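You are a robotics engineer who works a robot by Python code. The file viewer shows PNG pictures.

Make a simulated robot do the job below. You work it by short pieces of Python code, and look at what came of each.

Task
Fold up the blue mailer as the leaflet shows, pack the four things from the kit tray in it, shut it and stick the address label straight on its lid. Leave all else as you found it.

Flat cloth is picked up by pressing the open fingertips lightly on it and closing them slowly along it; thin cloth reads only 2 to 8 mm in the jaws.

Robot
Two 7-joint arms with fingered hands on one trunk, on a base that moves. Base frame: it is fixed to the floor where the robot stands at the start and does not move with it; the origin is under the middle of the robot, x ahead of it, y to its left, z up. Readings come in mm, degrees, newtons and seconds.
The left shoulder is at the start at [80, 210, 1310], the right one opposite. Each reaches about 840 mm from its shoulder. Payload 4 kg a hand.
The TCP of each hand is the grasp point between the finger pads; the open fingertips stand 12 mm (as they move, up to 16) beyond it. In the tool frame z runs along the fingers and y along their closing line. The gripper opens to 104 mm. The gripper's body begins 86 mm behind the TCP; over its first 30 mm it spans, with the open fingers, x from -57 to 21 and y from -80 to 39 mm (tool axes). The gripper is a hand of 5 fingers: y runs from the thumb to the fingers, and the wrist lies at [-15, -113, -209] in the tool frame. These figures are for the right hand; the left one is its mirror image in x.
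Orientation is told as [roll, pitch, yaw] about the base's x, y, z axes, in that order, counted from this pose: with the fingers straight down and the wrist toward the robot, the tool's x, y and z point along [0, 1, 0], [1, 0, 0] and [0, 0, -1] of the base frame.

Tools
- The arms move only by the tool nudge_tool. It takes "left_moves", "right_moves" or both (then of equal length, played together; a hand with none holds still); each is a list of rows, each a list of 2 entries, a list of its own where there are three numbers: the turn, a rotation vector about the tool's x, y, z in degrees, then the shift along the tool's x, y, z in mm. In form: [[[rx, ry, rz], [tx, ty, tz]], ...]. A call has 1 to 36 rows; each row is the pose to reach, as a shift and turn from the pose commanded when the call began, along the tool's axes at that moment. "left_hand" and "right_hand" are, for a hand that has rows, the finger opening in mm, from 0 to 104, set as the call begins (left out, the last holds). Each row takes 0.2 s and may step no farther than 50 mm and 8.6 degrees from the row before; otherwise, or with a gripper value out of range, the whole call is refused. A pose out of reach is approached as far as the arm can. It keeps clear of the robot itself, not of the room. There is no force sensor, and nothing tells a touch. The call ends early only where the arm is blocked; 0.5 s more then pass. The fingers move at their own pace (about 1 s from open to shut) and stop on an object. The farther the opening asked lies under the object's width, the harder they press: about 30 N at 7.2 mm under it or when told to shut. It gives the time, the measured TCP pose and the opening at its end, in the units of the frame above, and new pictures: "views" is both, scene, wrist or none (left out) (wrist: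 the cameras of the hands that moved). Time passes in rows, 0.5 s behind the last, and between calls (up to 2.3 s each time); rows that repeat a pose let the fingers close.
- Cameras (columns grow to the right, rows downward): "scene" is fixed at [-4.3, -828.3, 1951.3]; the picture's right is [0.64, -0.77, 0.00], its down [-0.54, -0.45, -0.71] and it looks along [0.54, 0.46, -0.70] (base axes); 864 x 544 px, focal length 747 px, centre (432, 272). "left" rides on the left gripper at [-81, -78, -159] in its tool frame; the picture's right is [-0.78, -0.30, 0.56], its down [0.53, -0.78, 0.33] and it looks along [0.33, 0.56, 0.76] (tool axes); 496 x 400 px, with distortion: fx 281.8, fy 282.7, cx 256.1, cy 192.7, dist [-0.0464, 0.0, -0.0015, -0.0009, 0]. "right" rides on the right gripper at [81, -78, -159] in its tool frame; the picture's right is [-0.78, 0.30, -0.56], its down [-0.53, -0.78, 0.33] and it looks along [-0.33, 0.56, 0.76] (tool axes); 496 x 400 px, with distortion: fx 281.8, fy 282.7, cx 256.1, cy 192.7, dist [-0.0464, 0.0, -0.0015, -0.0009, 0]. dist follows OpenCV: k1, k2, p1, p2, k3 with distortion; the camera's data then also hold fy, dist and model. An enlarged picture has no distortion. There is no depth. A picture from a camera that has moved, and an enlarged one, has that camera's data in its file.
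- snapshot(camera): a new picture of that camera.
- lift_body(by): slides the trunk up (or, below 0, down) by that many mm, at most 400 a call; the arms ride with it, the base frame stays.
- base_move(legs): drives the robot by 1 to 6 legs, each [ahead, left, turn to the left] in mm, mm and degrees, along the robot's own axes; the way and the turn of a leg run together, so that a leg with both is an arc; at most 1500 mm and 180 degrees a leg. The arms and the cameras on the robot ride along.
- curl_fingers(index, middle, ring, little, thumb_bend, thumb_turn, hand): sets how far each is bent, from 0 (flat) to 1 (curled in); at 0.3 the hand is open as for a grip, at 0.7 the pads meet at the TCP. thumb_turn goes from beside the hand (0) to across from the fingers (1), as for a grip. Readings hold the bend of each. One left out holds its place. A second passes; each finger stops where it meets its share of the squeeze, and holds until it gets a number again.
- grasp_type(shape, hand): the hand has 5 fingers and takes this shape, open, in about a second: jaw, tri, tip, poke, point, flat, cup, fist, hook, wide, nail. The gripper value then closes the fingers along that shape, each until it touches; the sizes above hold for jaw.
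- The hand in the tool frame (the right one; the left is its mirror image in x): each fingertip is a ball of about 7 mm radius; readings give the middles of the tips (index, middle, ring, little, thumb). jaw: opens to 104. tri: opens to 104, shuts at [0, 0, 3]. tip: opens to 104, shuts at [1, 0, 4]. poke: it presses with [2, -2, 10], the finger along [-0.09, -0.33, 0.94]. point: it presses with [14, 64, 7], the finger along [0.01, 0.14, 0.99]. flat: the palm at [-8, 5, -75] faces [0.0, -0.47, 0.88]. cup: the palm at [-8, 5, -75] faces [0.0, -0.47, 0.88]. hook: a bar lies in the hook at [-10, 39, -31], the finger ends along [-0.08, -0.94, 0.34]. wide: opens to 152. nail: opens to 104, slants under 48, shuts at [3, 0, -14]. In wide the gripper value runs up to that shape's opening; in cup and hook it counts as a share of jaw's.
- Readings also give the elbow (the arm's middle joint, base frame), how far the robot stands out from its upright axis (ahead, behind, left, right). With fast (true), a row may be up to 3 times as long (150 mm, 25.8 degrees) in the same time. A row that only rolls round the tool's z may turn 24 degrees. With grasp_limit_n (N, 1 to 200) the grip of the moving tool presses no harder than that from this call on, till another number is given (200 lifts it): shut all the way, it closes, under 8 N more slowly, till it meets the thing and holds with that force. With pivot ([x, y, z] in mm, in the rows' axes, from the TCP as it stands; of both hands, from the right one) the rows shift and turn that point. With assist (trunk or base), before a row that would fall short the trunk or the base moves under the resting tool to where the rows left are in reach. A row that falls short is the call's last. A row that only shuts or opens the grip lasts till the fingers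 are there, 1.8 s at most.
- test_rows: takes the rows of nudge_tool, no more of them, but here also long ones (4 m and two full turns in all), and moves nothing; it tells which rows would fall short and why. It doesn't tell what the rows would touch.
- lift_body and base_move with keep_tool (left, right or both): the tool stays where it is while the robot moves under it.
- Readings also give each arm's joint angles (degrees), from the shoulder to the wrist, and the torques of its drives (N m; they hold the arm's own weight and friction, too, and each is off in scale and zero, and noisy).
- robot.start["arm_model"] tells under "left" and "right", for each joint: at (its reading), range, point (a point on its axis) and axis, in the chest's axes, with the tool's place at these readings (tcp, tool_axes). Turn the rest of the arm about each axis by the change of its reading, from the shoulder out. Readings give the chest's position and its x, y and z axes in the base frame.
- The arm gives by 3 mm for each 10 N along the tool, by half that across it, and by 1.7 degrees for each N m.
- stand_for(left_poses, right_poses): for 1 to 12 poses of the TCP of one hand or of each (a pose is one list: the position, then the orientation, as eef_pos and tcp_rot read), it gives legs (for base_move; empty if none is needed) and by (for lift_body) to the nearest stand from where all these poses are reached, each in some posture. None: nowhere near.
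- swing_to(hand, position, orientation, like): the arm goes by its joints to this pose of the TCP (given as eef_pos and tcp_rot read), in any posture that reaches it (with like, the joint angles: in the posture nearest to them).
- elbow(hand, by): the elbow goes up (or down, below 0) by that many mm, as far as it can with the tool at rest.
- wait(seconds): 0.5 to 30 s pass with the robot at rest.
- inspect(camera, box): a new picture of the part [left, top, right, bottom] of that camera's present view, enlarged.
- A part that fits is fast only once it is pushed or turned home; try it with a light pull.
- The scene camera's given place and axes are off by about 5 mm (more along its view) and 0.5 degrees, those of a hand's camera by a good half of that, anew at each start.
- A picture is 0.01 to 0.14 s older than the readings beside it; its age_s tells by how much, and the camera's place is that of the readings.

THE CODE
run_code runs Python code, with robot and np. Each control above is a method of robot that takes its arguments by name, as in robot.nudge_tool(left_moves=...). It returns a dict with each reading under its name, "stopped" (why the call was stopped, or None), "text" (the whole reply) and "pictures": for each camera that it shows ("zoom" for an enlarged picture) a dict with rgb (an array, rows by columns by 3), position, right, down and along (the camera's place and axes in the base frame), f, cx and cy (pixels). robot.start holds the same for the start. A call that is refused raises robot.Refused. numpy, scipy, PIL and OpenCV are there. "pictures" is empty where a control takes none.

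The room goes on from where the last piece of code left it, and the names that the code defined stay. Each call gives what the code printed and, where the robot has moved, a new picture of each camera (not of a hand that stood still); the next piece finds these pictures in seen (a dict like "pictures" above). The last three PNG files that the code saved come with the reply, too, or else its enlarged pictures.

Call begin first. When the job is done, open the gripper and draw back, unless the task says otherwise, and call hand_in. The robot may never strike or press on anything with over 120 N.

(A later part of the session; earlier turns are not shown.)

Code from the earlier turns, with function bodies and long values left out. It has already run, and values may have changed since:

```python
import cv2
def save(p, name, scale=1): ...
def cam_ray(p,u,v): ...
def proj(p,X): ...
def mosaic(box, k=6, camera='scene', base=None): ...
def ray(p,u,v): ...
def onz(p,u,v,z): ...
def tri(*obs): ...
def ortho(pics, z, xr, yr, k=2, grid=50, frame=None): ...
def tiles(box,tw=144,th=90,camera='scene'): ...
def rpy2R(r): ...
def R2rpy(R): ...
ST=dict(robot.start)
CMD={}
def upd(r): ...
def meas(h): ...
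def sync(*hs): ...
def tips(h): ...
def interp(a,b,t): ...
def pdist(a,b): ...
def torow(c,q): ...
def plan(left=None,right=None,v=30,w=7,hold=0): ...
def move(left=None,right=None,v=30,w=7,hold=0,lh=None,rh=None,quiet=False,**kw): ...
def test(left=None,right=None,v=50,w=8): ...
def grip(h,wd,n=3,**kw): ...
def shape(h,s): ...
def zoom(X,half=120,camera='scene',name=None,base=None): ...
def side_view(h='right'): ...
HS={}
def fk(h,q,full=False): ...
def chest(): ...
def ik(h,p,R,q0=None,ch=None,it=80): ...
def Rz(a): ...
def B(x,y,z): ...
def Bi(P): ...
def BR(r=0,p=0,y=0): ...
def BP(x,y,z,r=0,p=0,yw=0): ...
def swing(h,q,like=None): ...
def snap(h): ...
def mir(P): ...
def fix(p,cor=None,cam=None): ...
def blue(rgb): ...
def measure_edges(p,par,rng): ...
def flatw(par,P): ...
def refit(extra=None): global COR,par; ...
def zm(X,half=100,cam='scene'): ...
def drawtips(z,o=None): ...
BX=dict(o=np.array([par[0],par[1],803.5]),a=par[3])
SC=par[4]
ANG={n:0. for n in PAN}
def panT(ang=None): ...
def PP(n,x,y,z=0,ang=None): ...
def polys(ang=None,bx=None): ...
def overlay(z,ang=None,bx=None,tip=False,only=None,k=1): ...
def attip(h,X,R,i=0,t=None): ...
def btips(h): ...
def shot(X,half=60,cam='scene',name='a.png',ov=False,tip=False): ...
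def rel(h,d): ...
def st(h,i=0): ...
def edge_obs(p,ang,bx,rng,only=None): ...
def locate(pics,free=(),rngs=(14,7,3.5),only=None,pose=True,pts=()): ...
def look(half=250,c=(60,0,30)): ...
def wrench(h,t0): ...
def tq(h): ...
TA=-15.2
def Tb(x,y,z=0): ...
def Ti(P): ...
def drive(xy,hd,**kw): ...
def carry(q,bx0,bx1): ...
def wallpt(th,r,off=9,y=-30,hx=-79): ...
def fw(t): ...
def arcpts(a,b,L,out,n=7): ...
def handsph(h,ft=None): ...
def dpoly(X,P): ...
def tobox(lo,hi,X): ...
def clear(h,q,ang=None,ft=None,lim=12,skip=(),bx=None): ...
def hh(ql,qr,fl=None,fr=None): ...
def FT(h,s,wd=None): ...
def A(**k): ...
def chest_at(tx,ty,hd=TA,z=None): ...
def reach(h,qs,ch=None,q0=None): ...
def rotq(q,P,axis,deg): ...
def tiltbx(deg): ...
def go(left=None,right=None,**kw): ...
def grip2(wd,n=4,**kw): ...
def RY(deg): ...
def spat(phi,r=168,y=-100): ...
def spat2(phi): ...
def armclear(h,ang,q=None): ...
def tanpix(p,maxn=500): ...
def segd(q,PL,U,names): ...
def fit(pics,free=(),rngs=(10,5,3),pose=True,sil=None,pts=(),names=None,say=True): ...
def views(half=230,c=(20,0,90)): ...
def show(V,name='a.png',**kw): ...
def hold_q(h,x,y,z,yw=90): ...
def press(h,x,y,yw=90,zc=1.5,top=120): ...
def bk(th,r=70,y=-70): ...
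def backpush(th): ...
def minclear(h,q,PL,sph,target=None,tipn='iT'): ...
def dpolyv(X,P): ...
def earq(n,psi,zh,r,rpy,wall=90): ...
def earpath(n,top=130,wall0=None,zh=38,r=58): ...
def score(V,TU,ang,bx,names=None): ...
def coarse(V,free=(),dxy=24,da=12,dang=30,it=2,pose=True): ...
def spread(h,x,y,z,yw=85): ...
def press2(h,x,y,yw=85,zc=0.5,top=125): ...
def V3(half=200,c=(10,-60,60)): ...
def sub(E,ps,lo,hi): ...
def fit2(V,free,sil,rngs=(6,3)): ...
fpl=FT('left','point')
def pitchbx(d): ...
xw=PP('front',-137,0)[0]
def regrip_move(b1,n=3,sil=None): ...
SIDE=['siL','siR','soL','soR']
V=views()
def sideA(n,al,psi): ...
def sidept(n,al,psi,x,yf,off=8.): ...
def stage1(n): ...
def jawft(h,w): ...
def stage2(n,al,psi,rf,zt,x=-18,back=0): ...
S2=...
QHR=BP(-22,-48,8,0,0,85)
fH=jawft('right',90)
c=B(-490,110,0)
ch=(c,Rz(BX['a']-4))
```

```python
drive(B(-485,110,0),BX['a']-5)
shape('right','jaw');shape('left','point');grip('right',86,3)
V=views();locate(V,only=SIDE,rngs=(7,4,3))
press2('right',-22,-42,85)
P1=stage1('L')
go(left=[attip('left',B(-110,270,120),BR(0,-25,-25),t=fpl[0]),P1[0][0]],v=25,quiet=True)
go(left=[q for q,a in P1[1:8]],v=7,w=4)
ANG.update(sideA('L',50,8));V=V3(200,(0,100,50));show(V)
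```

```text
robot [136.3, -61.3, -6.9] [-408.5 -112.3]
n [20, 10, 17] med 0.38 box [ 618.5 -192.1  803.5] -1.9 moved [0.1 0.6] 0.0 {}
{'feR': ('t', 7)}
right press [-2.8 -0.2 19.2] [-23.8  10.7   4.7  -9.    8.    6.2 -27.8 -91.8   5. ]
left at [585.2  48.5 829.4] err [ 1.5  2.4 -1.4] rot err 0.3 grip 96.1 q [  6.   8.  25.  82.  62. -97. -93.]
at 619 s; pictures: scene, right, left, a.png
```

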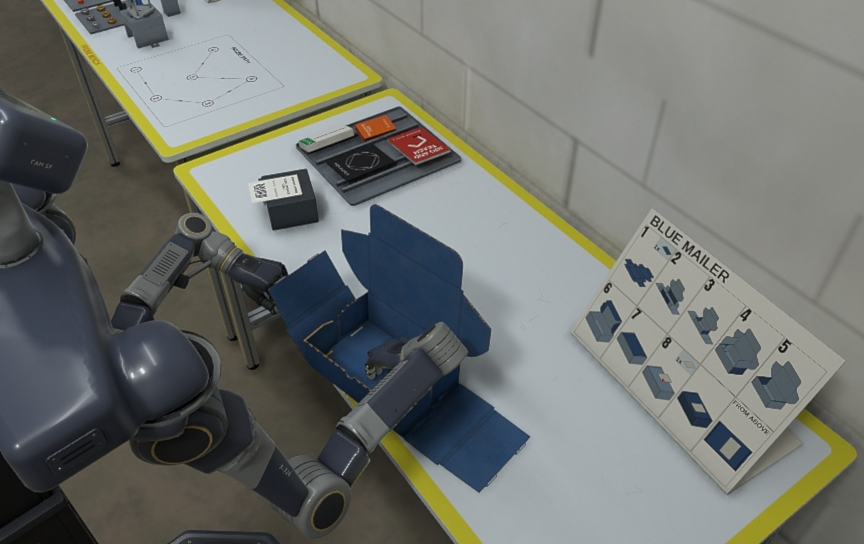

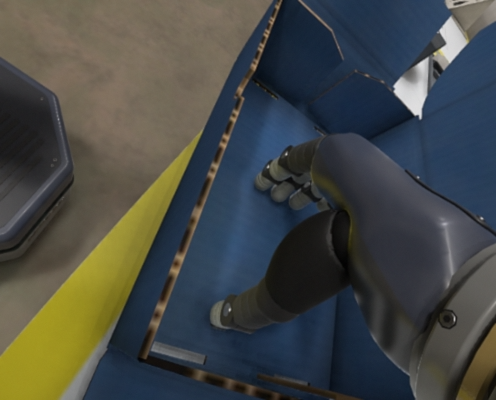

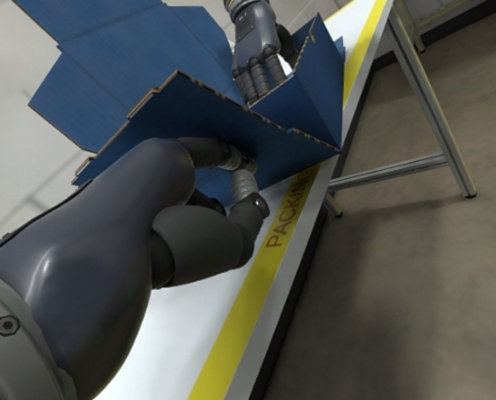

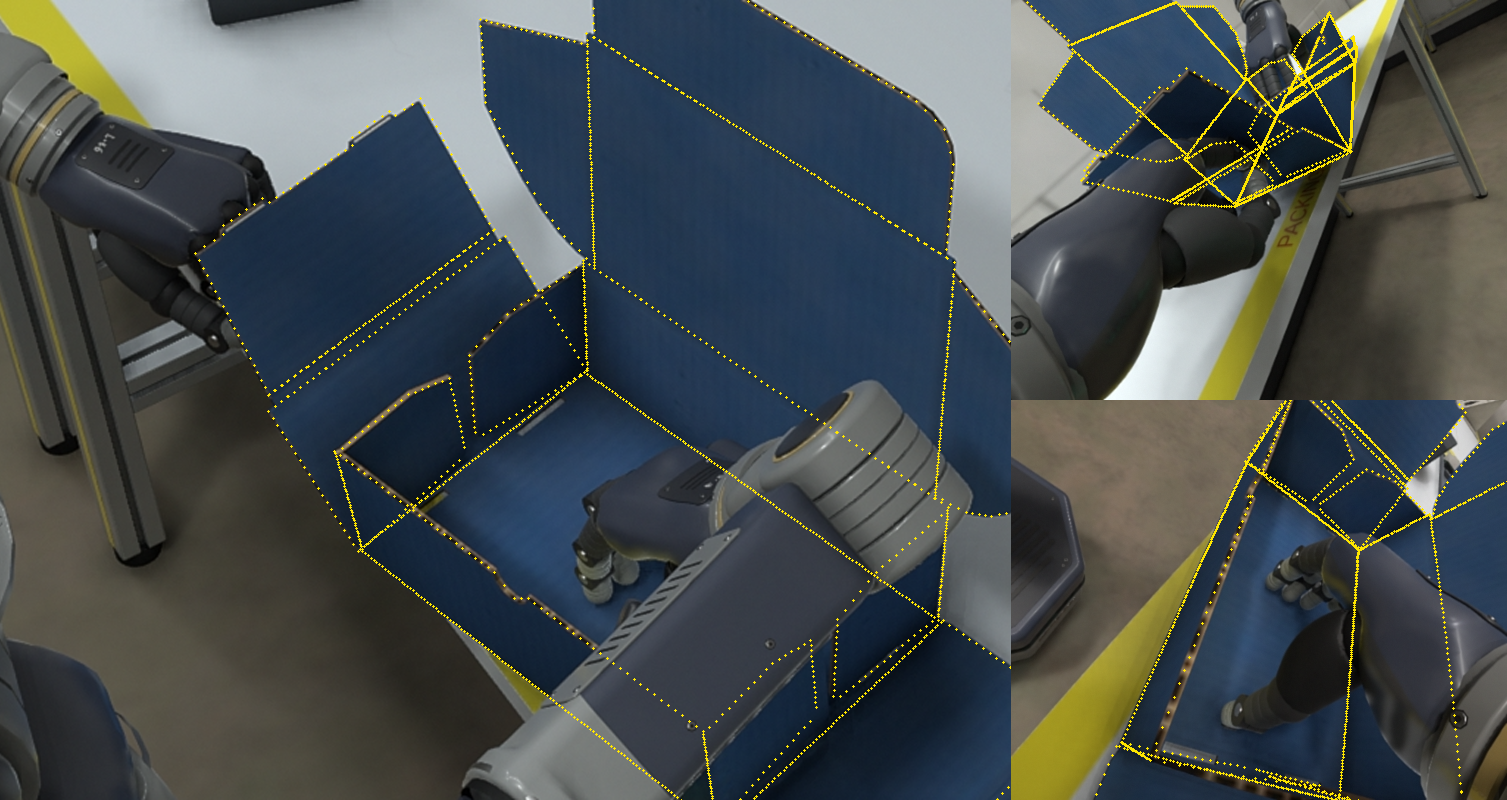

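```python
go(left=[q for q,a in P1[8:12]],v=6,w=4,quiet=True)
ANG.update(sideA('L',89,2));V=V3(170,(0,90,70));show(V,'a.png')
go(left=[q for q,a in P1[12:16]],v=6,w=4,quiet=True)
ANG.update(sideA('L',90,50));V=V3(170,(0,90,70));show(V,'b.png')
```

```text
at 626 s; pictures: scene, left, a.png, b.png
```

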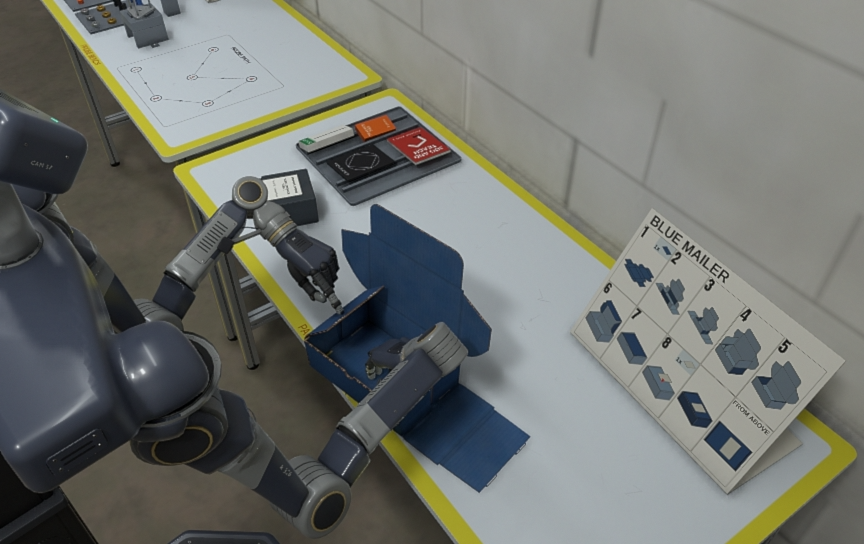

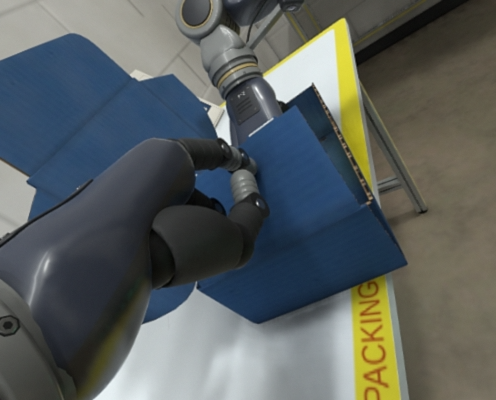

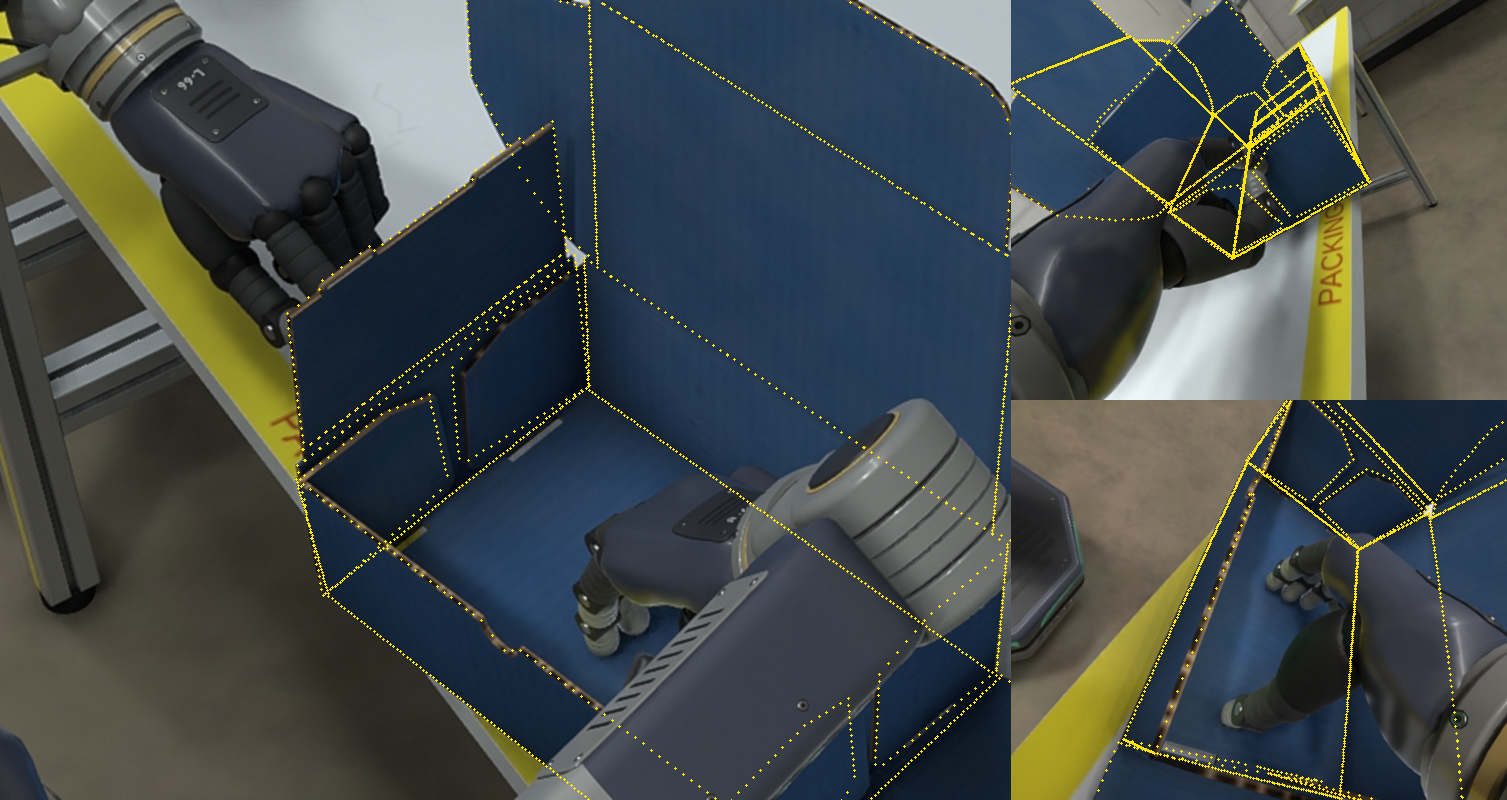

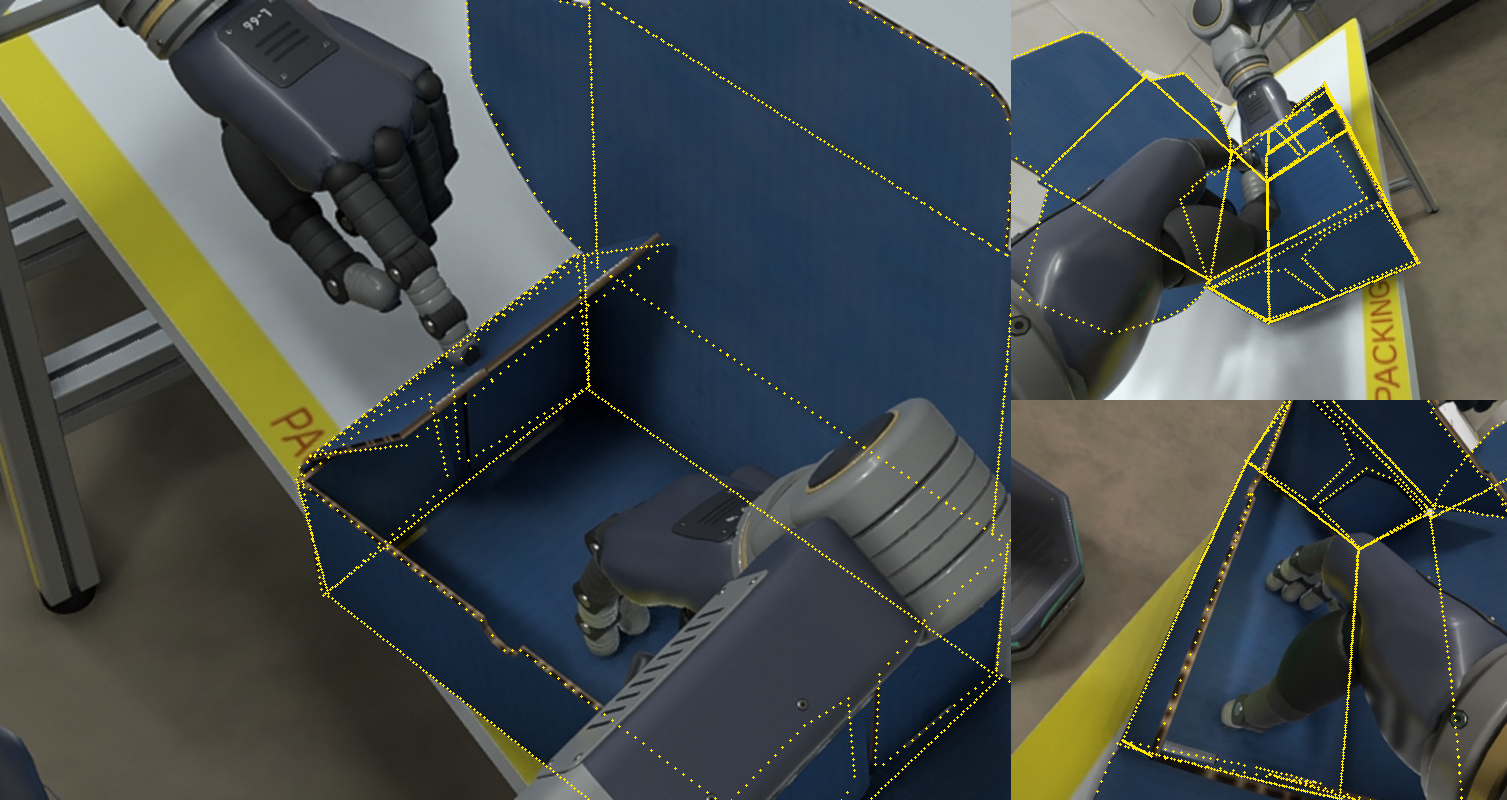

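```python
go(left=[q for q,a in P1[16:18]],v=6,w=4,quiet=True)
ANG.update(sideA('L',90,88));V=V3(150,(0,90,70));show(V,'a.png')
back=[attip('left',sidept('L',al,ps,-22,270,8),BR(0,p,-86),t=fpl[0]) for al,ps,p in((90,60,-14),(85,40,-22),(70,30,-28),(50,15,-30),(40,10,-30))]
go(left=back,v=12,quiet=True)
ANG.update(sideA('L',62,35));V=V3(170,(0,120,70));coarse(V,['soL','siL'],pose=False,dang=20);fit(V,['soL','siL','feL','beL'],pose=False,sil=['siL','tuck'],rngs=(8,4));show(V,'b.png');print(ANG['stL'])
```

```text
sil [17, 21, 0] tan [298, 0, 286] med 0.33 moved [ 0. -0.] -0.0 {'soL': 66.1, 'siL': 25.1, 'feL': 86.8, 'beL': 87.4}
17.5
at 633 s; pictures: scene, left, a.png, b.png
```

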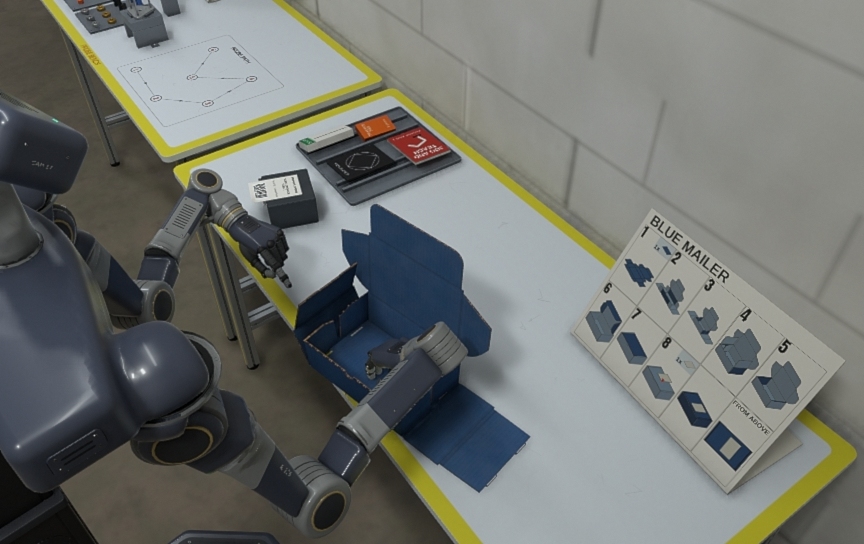

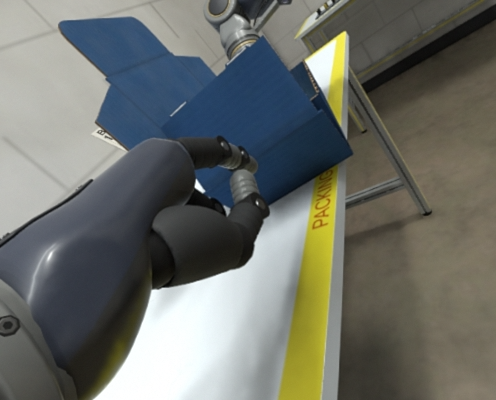

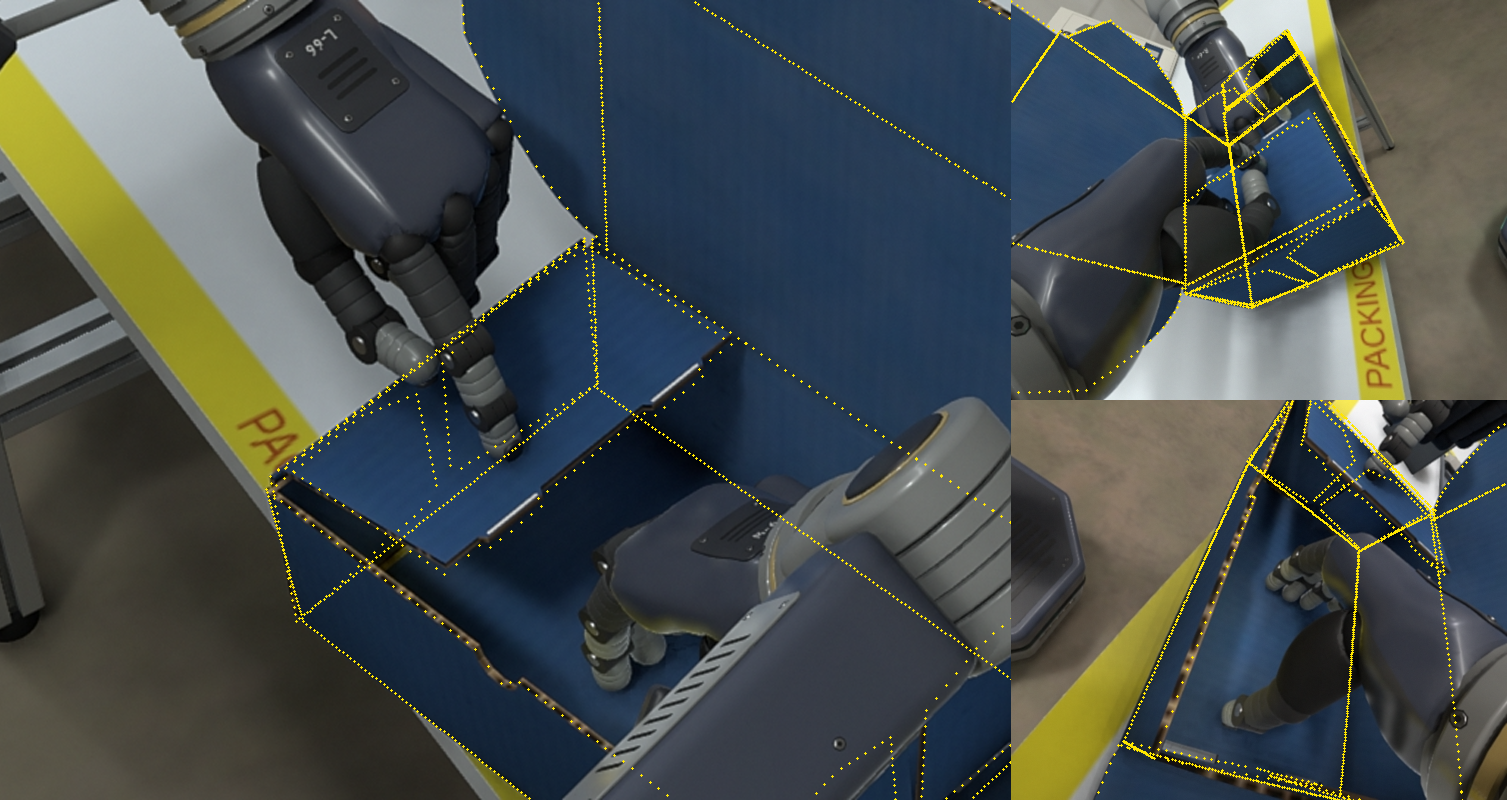

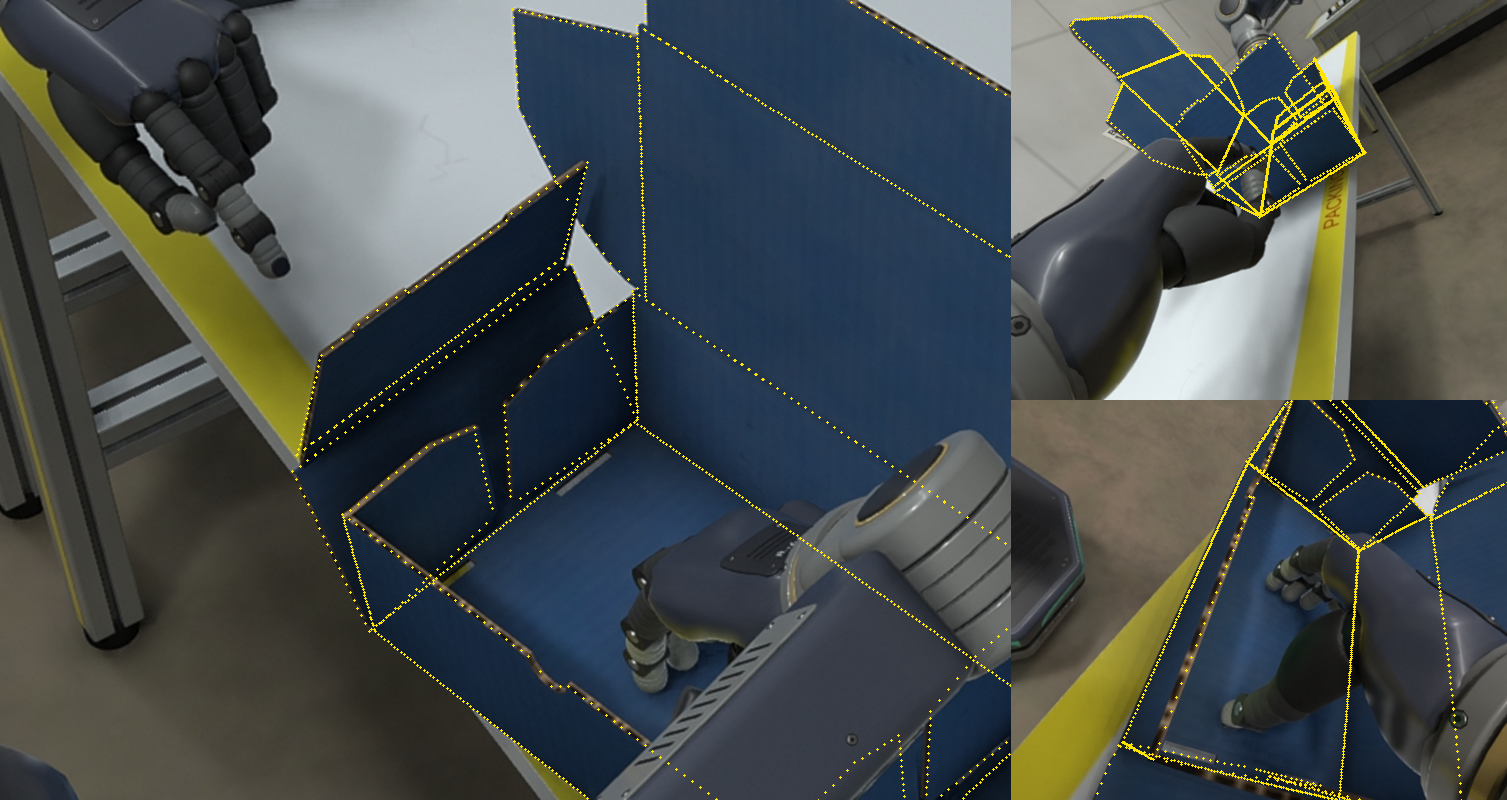

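```python
def s2k(psi):
    K=np.array(S2[3:],float);return (90,psi,np.interp(psi,K[:,1],K[:,2]),np.interp(psi,K[:,1],K[:,3]))
def fingers_at(n,al,psi,w,p,rf=55,x=-18,off=8):
    h='left' if n=='L' else 'right';s=1 if n=='L' else -1
    return attip(h,sidept(n,al,psi,x,212.5+rf,off),BR(0,p,-s*90),t=[0,w/2+7.5,3.5])
def roll_to(n,psis,**kw):
    h='left' if n=='L' else 'right'
    for p in psis:
        q,w,a=stage2(n,*s2k(p));move(**{h:q,h[0]+'h':float(w)},v=4,w=3,quiet=True,**kw)
        print(p,'w %.0f'%w,ST[h+'_grip_width'],'lag',(meas(h)[0]-CMD[h][0])@Rz(BX['a']),'tips',btips(h)[[1,4]].ravel())
    ANG.update({k:v for k,v in a.items() if k[-1]==n and k[0]=='s'})
go(left=rel('left',[0,45,10]),quiet=True)
shape('left','jaw');grip('left',66,4,grasp_limit_n=22)
Q=[fingers_at('L',62,40,66,-40,off=25)]+[fingers_at('L',al,ps,66,-40) for al,ps in((64,42),(74,50),(83,60),(90,72))]
print([clear('left',q,sideA('L',66,42),lim=6) for q in Q[:2]],test(left=Q+[stage2('L',*s2k(p))[0] for p in(100,140,180)])[:100])
go(left=Q[0],v=15,quiet=True)
go(left=Q[1:],v=6,quiet=True)
roll_to('L',[88,102,114,122])
V=V3(140,(0,90,60));show(V)
```

```text
[{}, {'siL': ('mT', 4)}] every row is in reach
left fingertips at the last pose, as now bent (base frame): [[598.0, -111.0, 8
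88 w 62 52.5 lag [1.9 2.4 0.8] tips [ -5.   71.1  97.7 -16.  129.9  65.1]
102 w 58 57.9 lag [0.6 0.1 0.1] tips [ -6.9  61.4  84.7 -17.6 131.9  62.6]
114 w 53 45.8 lag [ 1.1  2.2 -0.8] tips [ -5.9  69.9  72.8 -16.8 129.8  61.2]
122 w 49 48.7 lag [ 0.8 -0.7 -0.5] tips [ -6.2  66.7  66.1 -17.6 130.   60.3]
at 649 s; pictures: scene, left, a.png
```

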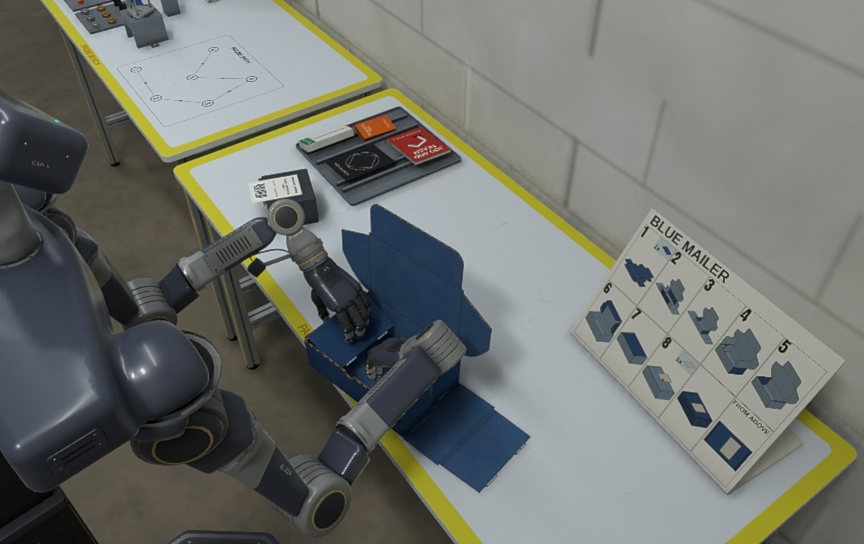

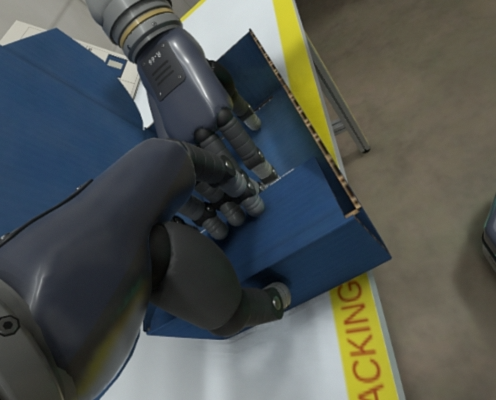

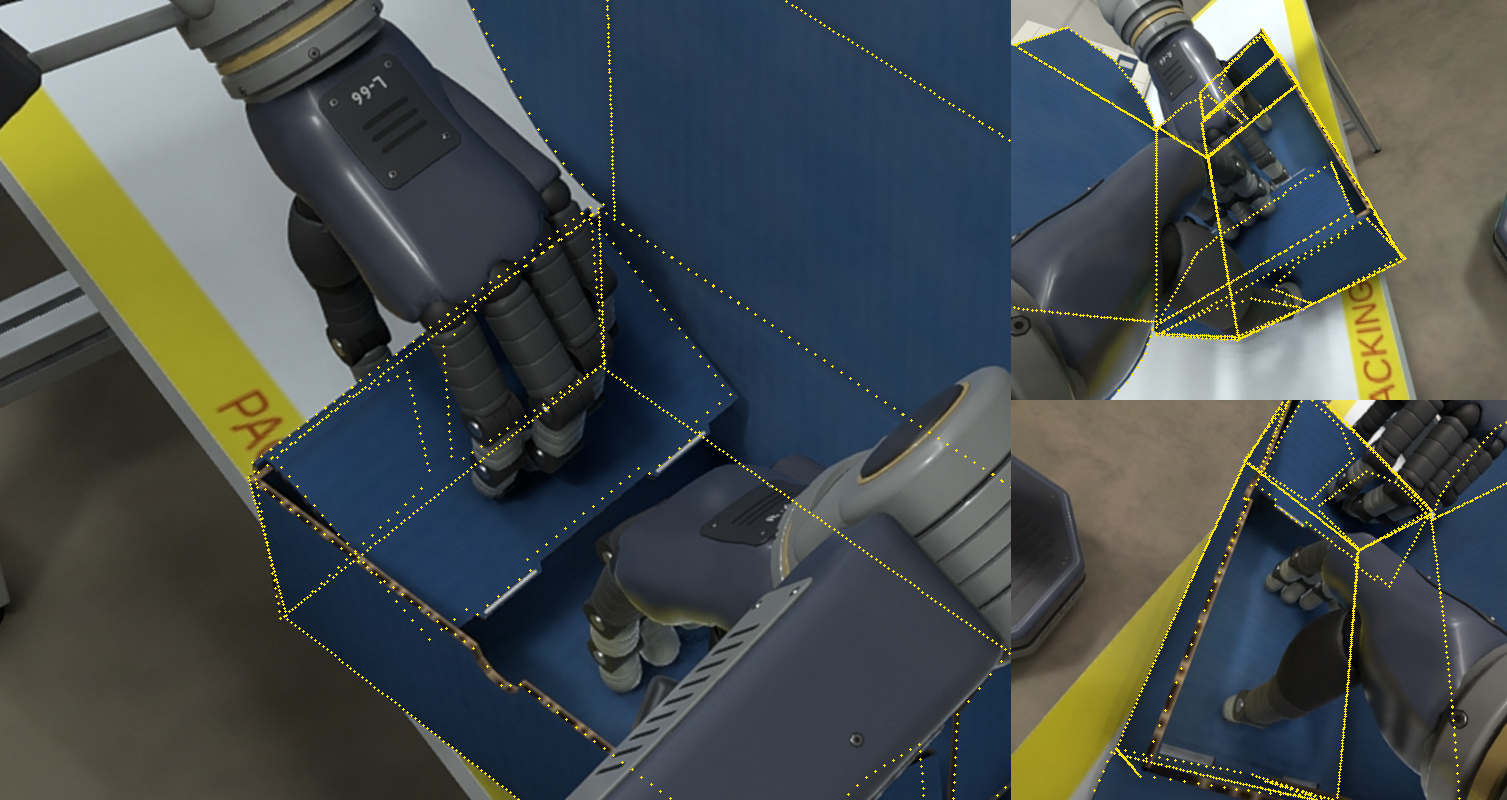

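```python
roll_to('L',[131,139,147,155,162])
V=V3(110,(0,100,50));show(V);save(zm(B(0,110,15),70,'right'),'b.png')
```

```text
131 w 44 42.0 lag [2.1 1.  0.2] tips [ -4.9  73.2  59.5 -16.2 129.3  58.3]
139 w 39 36.9 lag [ 0.7  1.7 -0.3] tips [ -6.   78.9  52.7 -17.  130.8  56.7]
147 w 33 32.0 lag [ 0.3  2.4 -0.8] tips [ -6.3  88.   49.9 -17.1 129.6  54.5]
155 w 27 25.6 lag [ 0.1  3.3 -0.8] tips [ -7.6  94.8  46.5 -18.3 129.2  52. ]
162 w 22 23.0 lag [0.2 2.2 0.5] tips [ -6.4  96.9  47.8 -18.7 128.4  50.3]
at 653 s; pictures: scene, left, a.png, b.png
```

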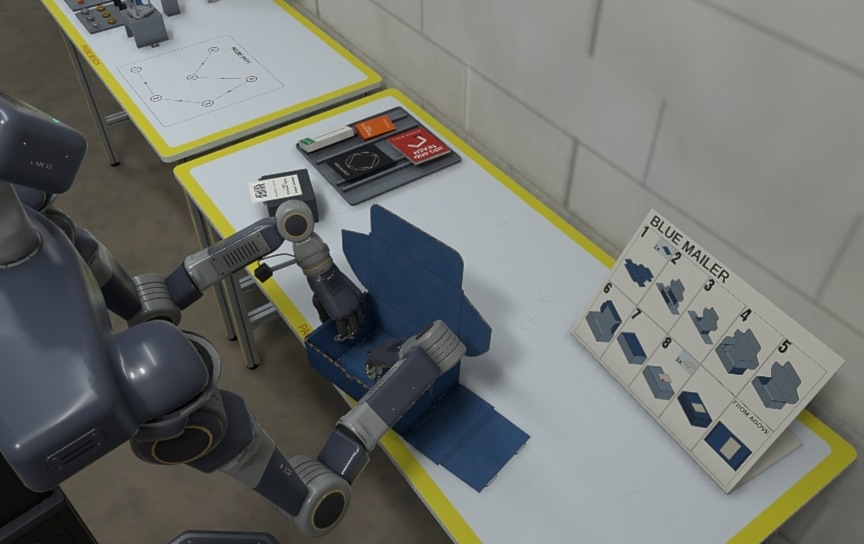

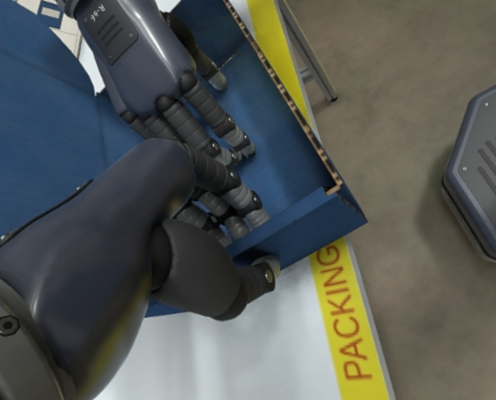

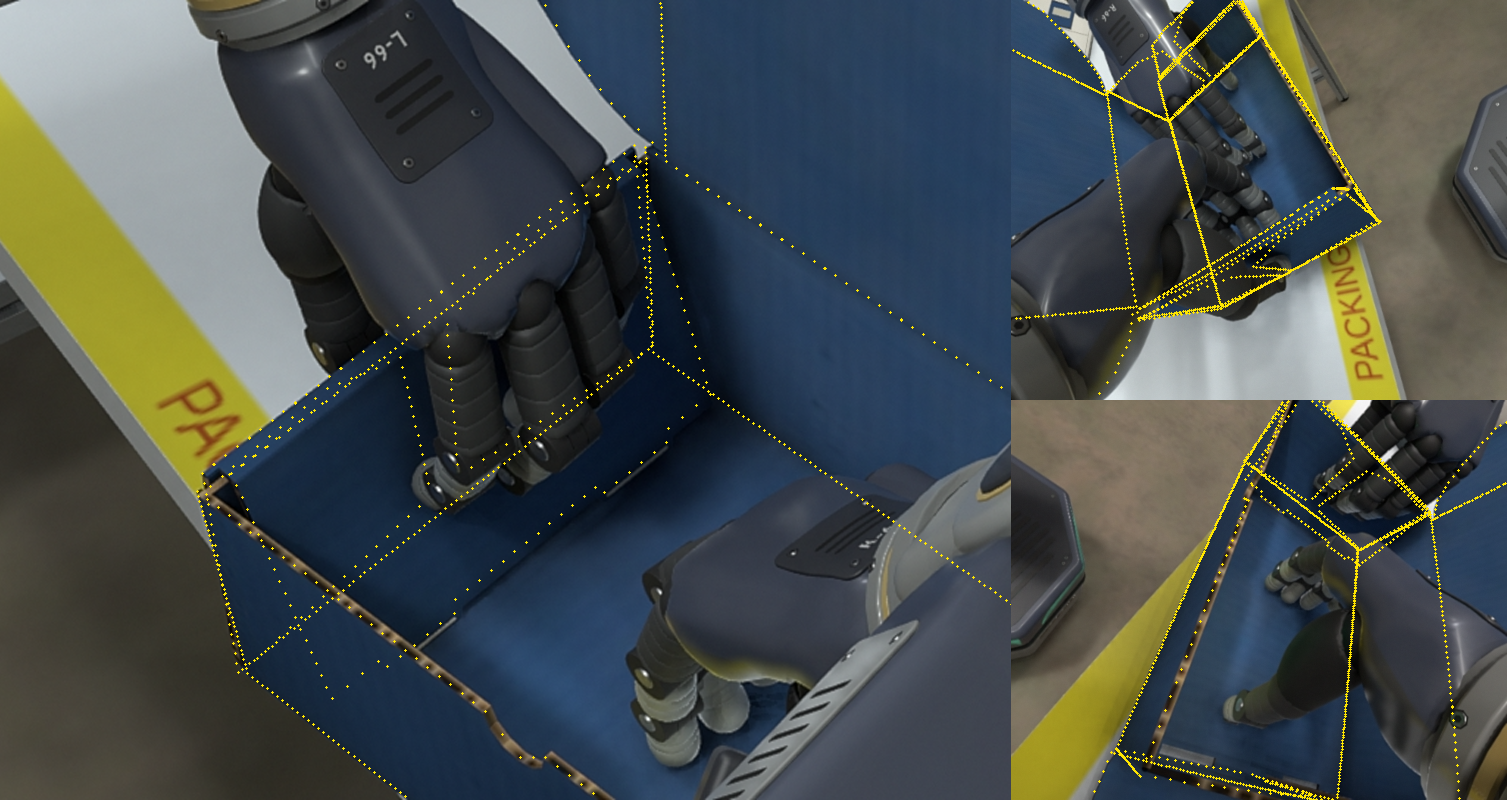

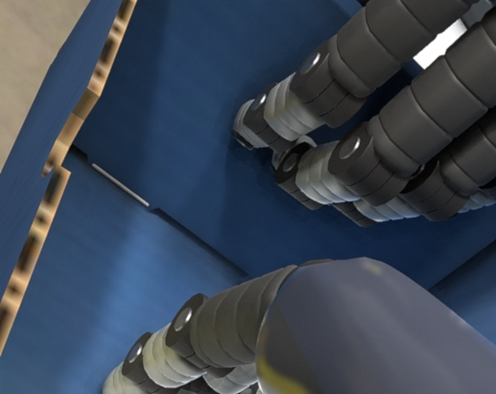

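```python
roll_to('L',[168,174,180],grasp_limit_n=28)
q,w,a=stage2('L',90,180,42,42);move(left=(q[0]+Rz(BX['a'])@[0,1,0],q[1]),lh=0,hold=3,quiet=True);print(ST['left_grip_width'],btips('left'))
V=V3(110,(0,100,50));show(V);save(zm(B(0,110,15),70,'right'),'b.png')
```

```text
168 w 17 18.9 lag [0.  0.2 2.1] tips [ -7.8  98.   47.4 -17.9 129.7  50.3]
174 w 12 18.3 lag [ 1.3 -1.1  2.9] tips [ -6.5  99.   48.  -16.5 128.4  49.6]
180 w 8 18.0 lag [ 0.9 -1.1  3.2] tips [ -6.9 101.1  48.5 -16.6 130.4  50.1]
17.8 [[-20.5 101.4  47. ]
 [ -5.4 101.1  48.2]
 [  9.3 102.3  50.6]
 [ 24.4 104.3  62.6]
 [-16.6 129.5  49.8]]
at 656 s; pictures: scene, left, a.png, b.png
```

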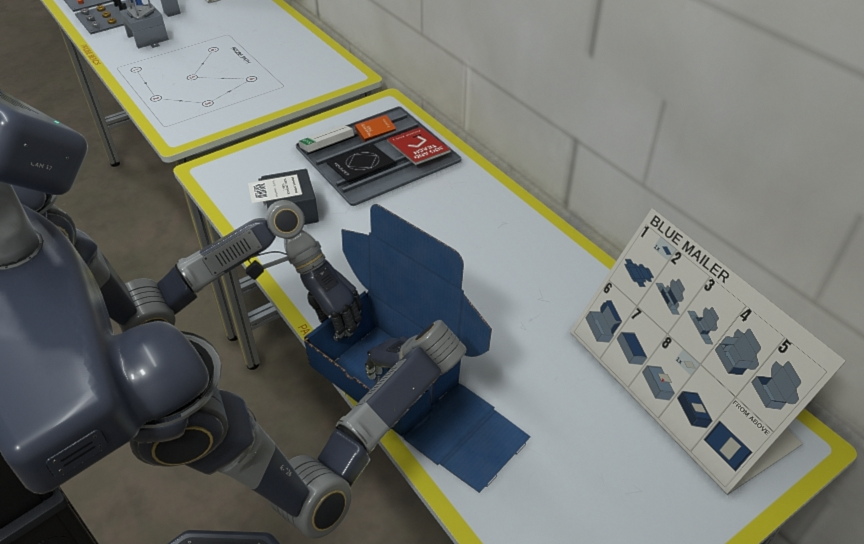

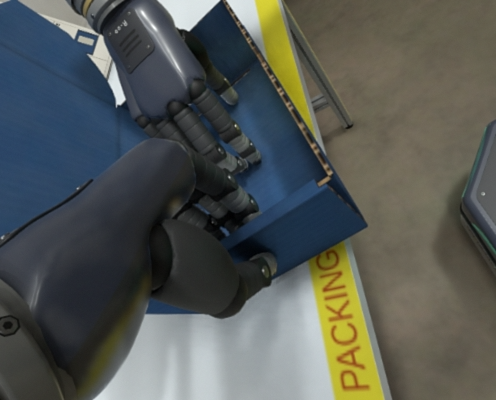

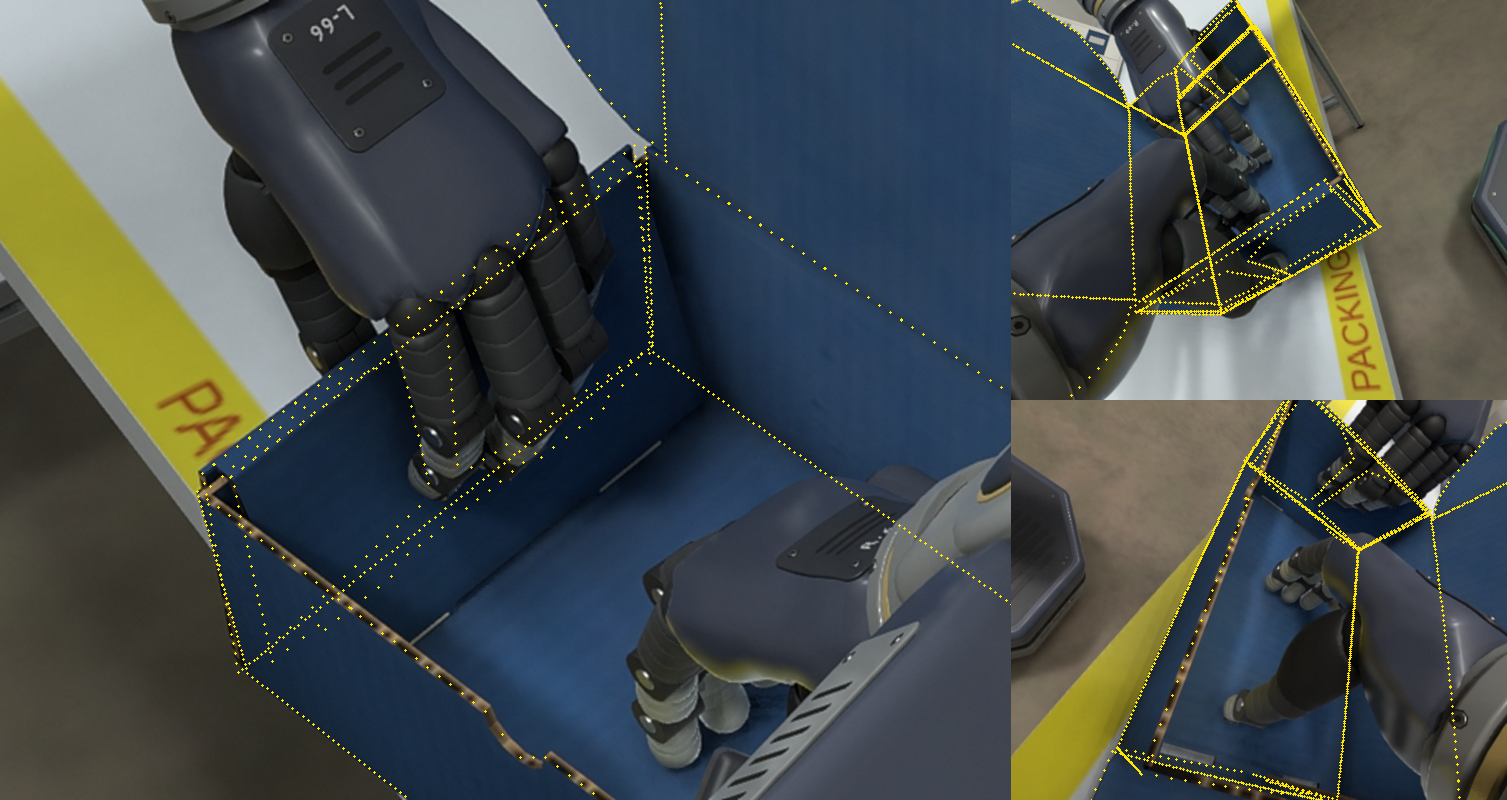

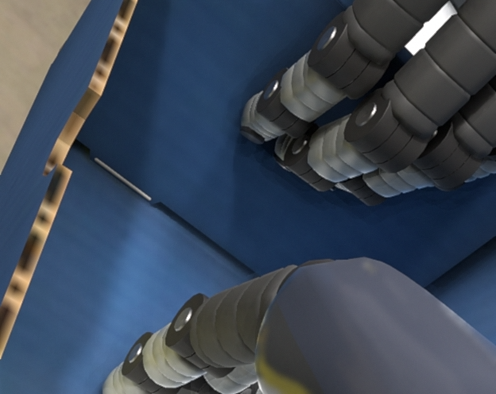

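```python
for k in range(3):
    move(left=rel('left',[0,-0.5,2.5]),hold=2,quiet=True)
    print(ST['left_grip_width'],'lag',(meas('left')[0]-CMD['left'][0])@Rz(BX['a']),btips('left')[[1,4]].ravel())
save(zm(B(0,110,15),70,'right'),'b.png');save(zm(B(0,110,45),90),'a.png')
```

```text
18.3 lag [ 0.6 -1.4  2.7] [ -5.4 101.2  48.3 -16.5 129.6  50.1]
17.2 lag [-0.5 -1.6  1.8] [ -5.8 100.3  51.1 -19.  129.2  49.8]
17.7 lag [-0.9 -1.4 -0.8] [ -7.  101.6  50.8 -17.7 129.4  50.5]
at 659 s; pictures: scene, b.png, a.png
```

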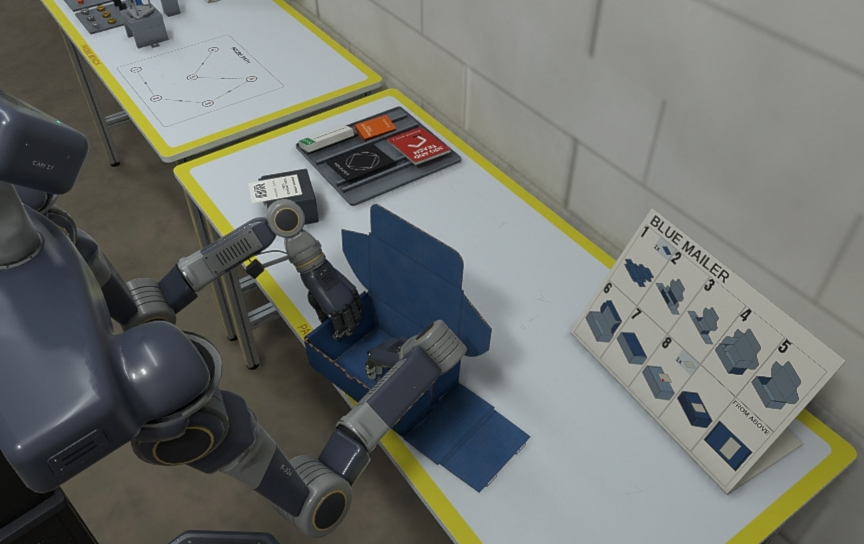

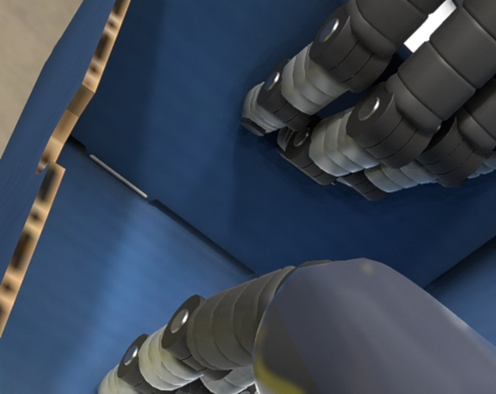

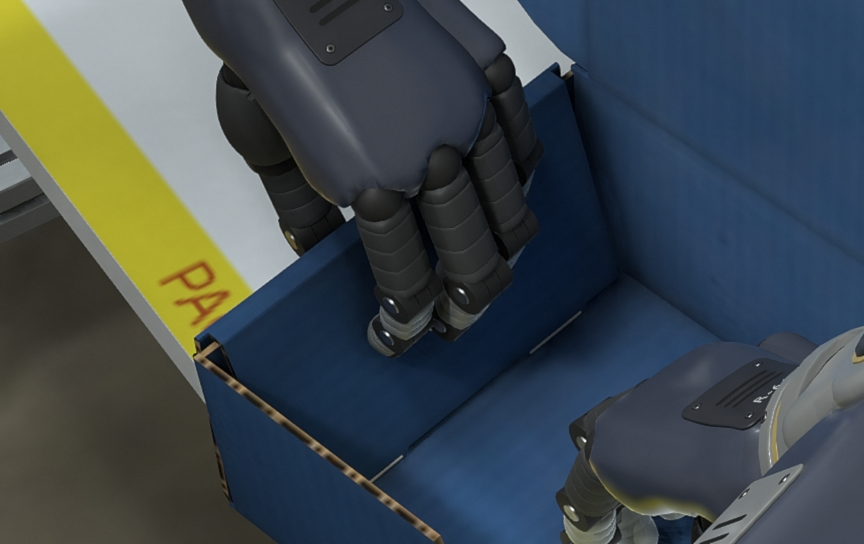

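```python
z1=zm(B(-78,118,80),22);z2=zm(B(-76,118,80),22,'left');z3=zm(B(42,98,2),25);z4=zm(B(-42,98,2),22,'right')
def up(z,k): return cv2.resize(z['rgb'],None,fx=k,fy=k,interpolation=cv2.INTER_CUBIC)
def gam(a,g=.6): return (255*(a/255.)**g).astype(np.uint8)
save(gam(np.hstack([z1['rgb'],up(z2,544/z2['rgb'].shape[0])])),'a.png');save(gam(np.hstack([z3['rgb'],up(z4,544/z4['rgb'].shape[0])])),'b.png')
zz=zm(B(0,110,45),90);print([Bi(onz(fix(zz),u,v,805)) for u,v in((531,352),(579,312),(403,456))])
```

```text
[array([31.3, 94.7,  1.5]), array([54.6, 95.1,  1.5]), array([-28.3,  94.3,   1.5])]
at 659 s; pictures: a.png, b.png
```

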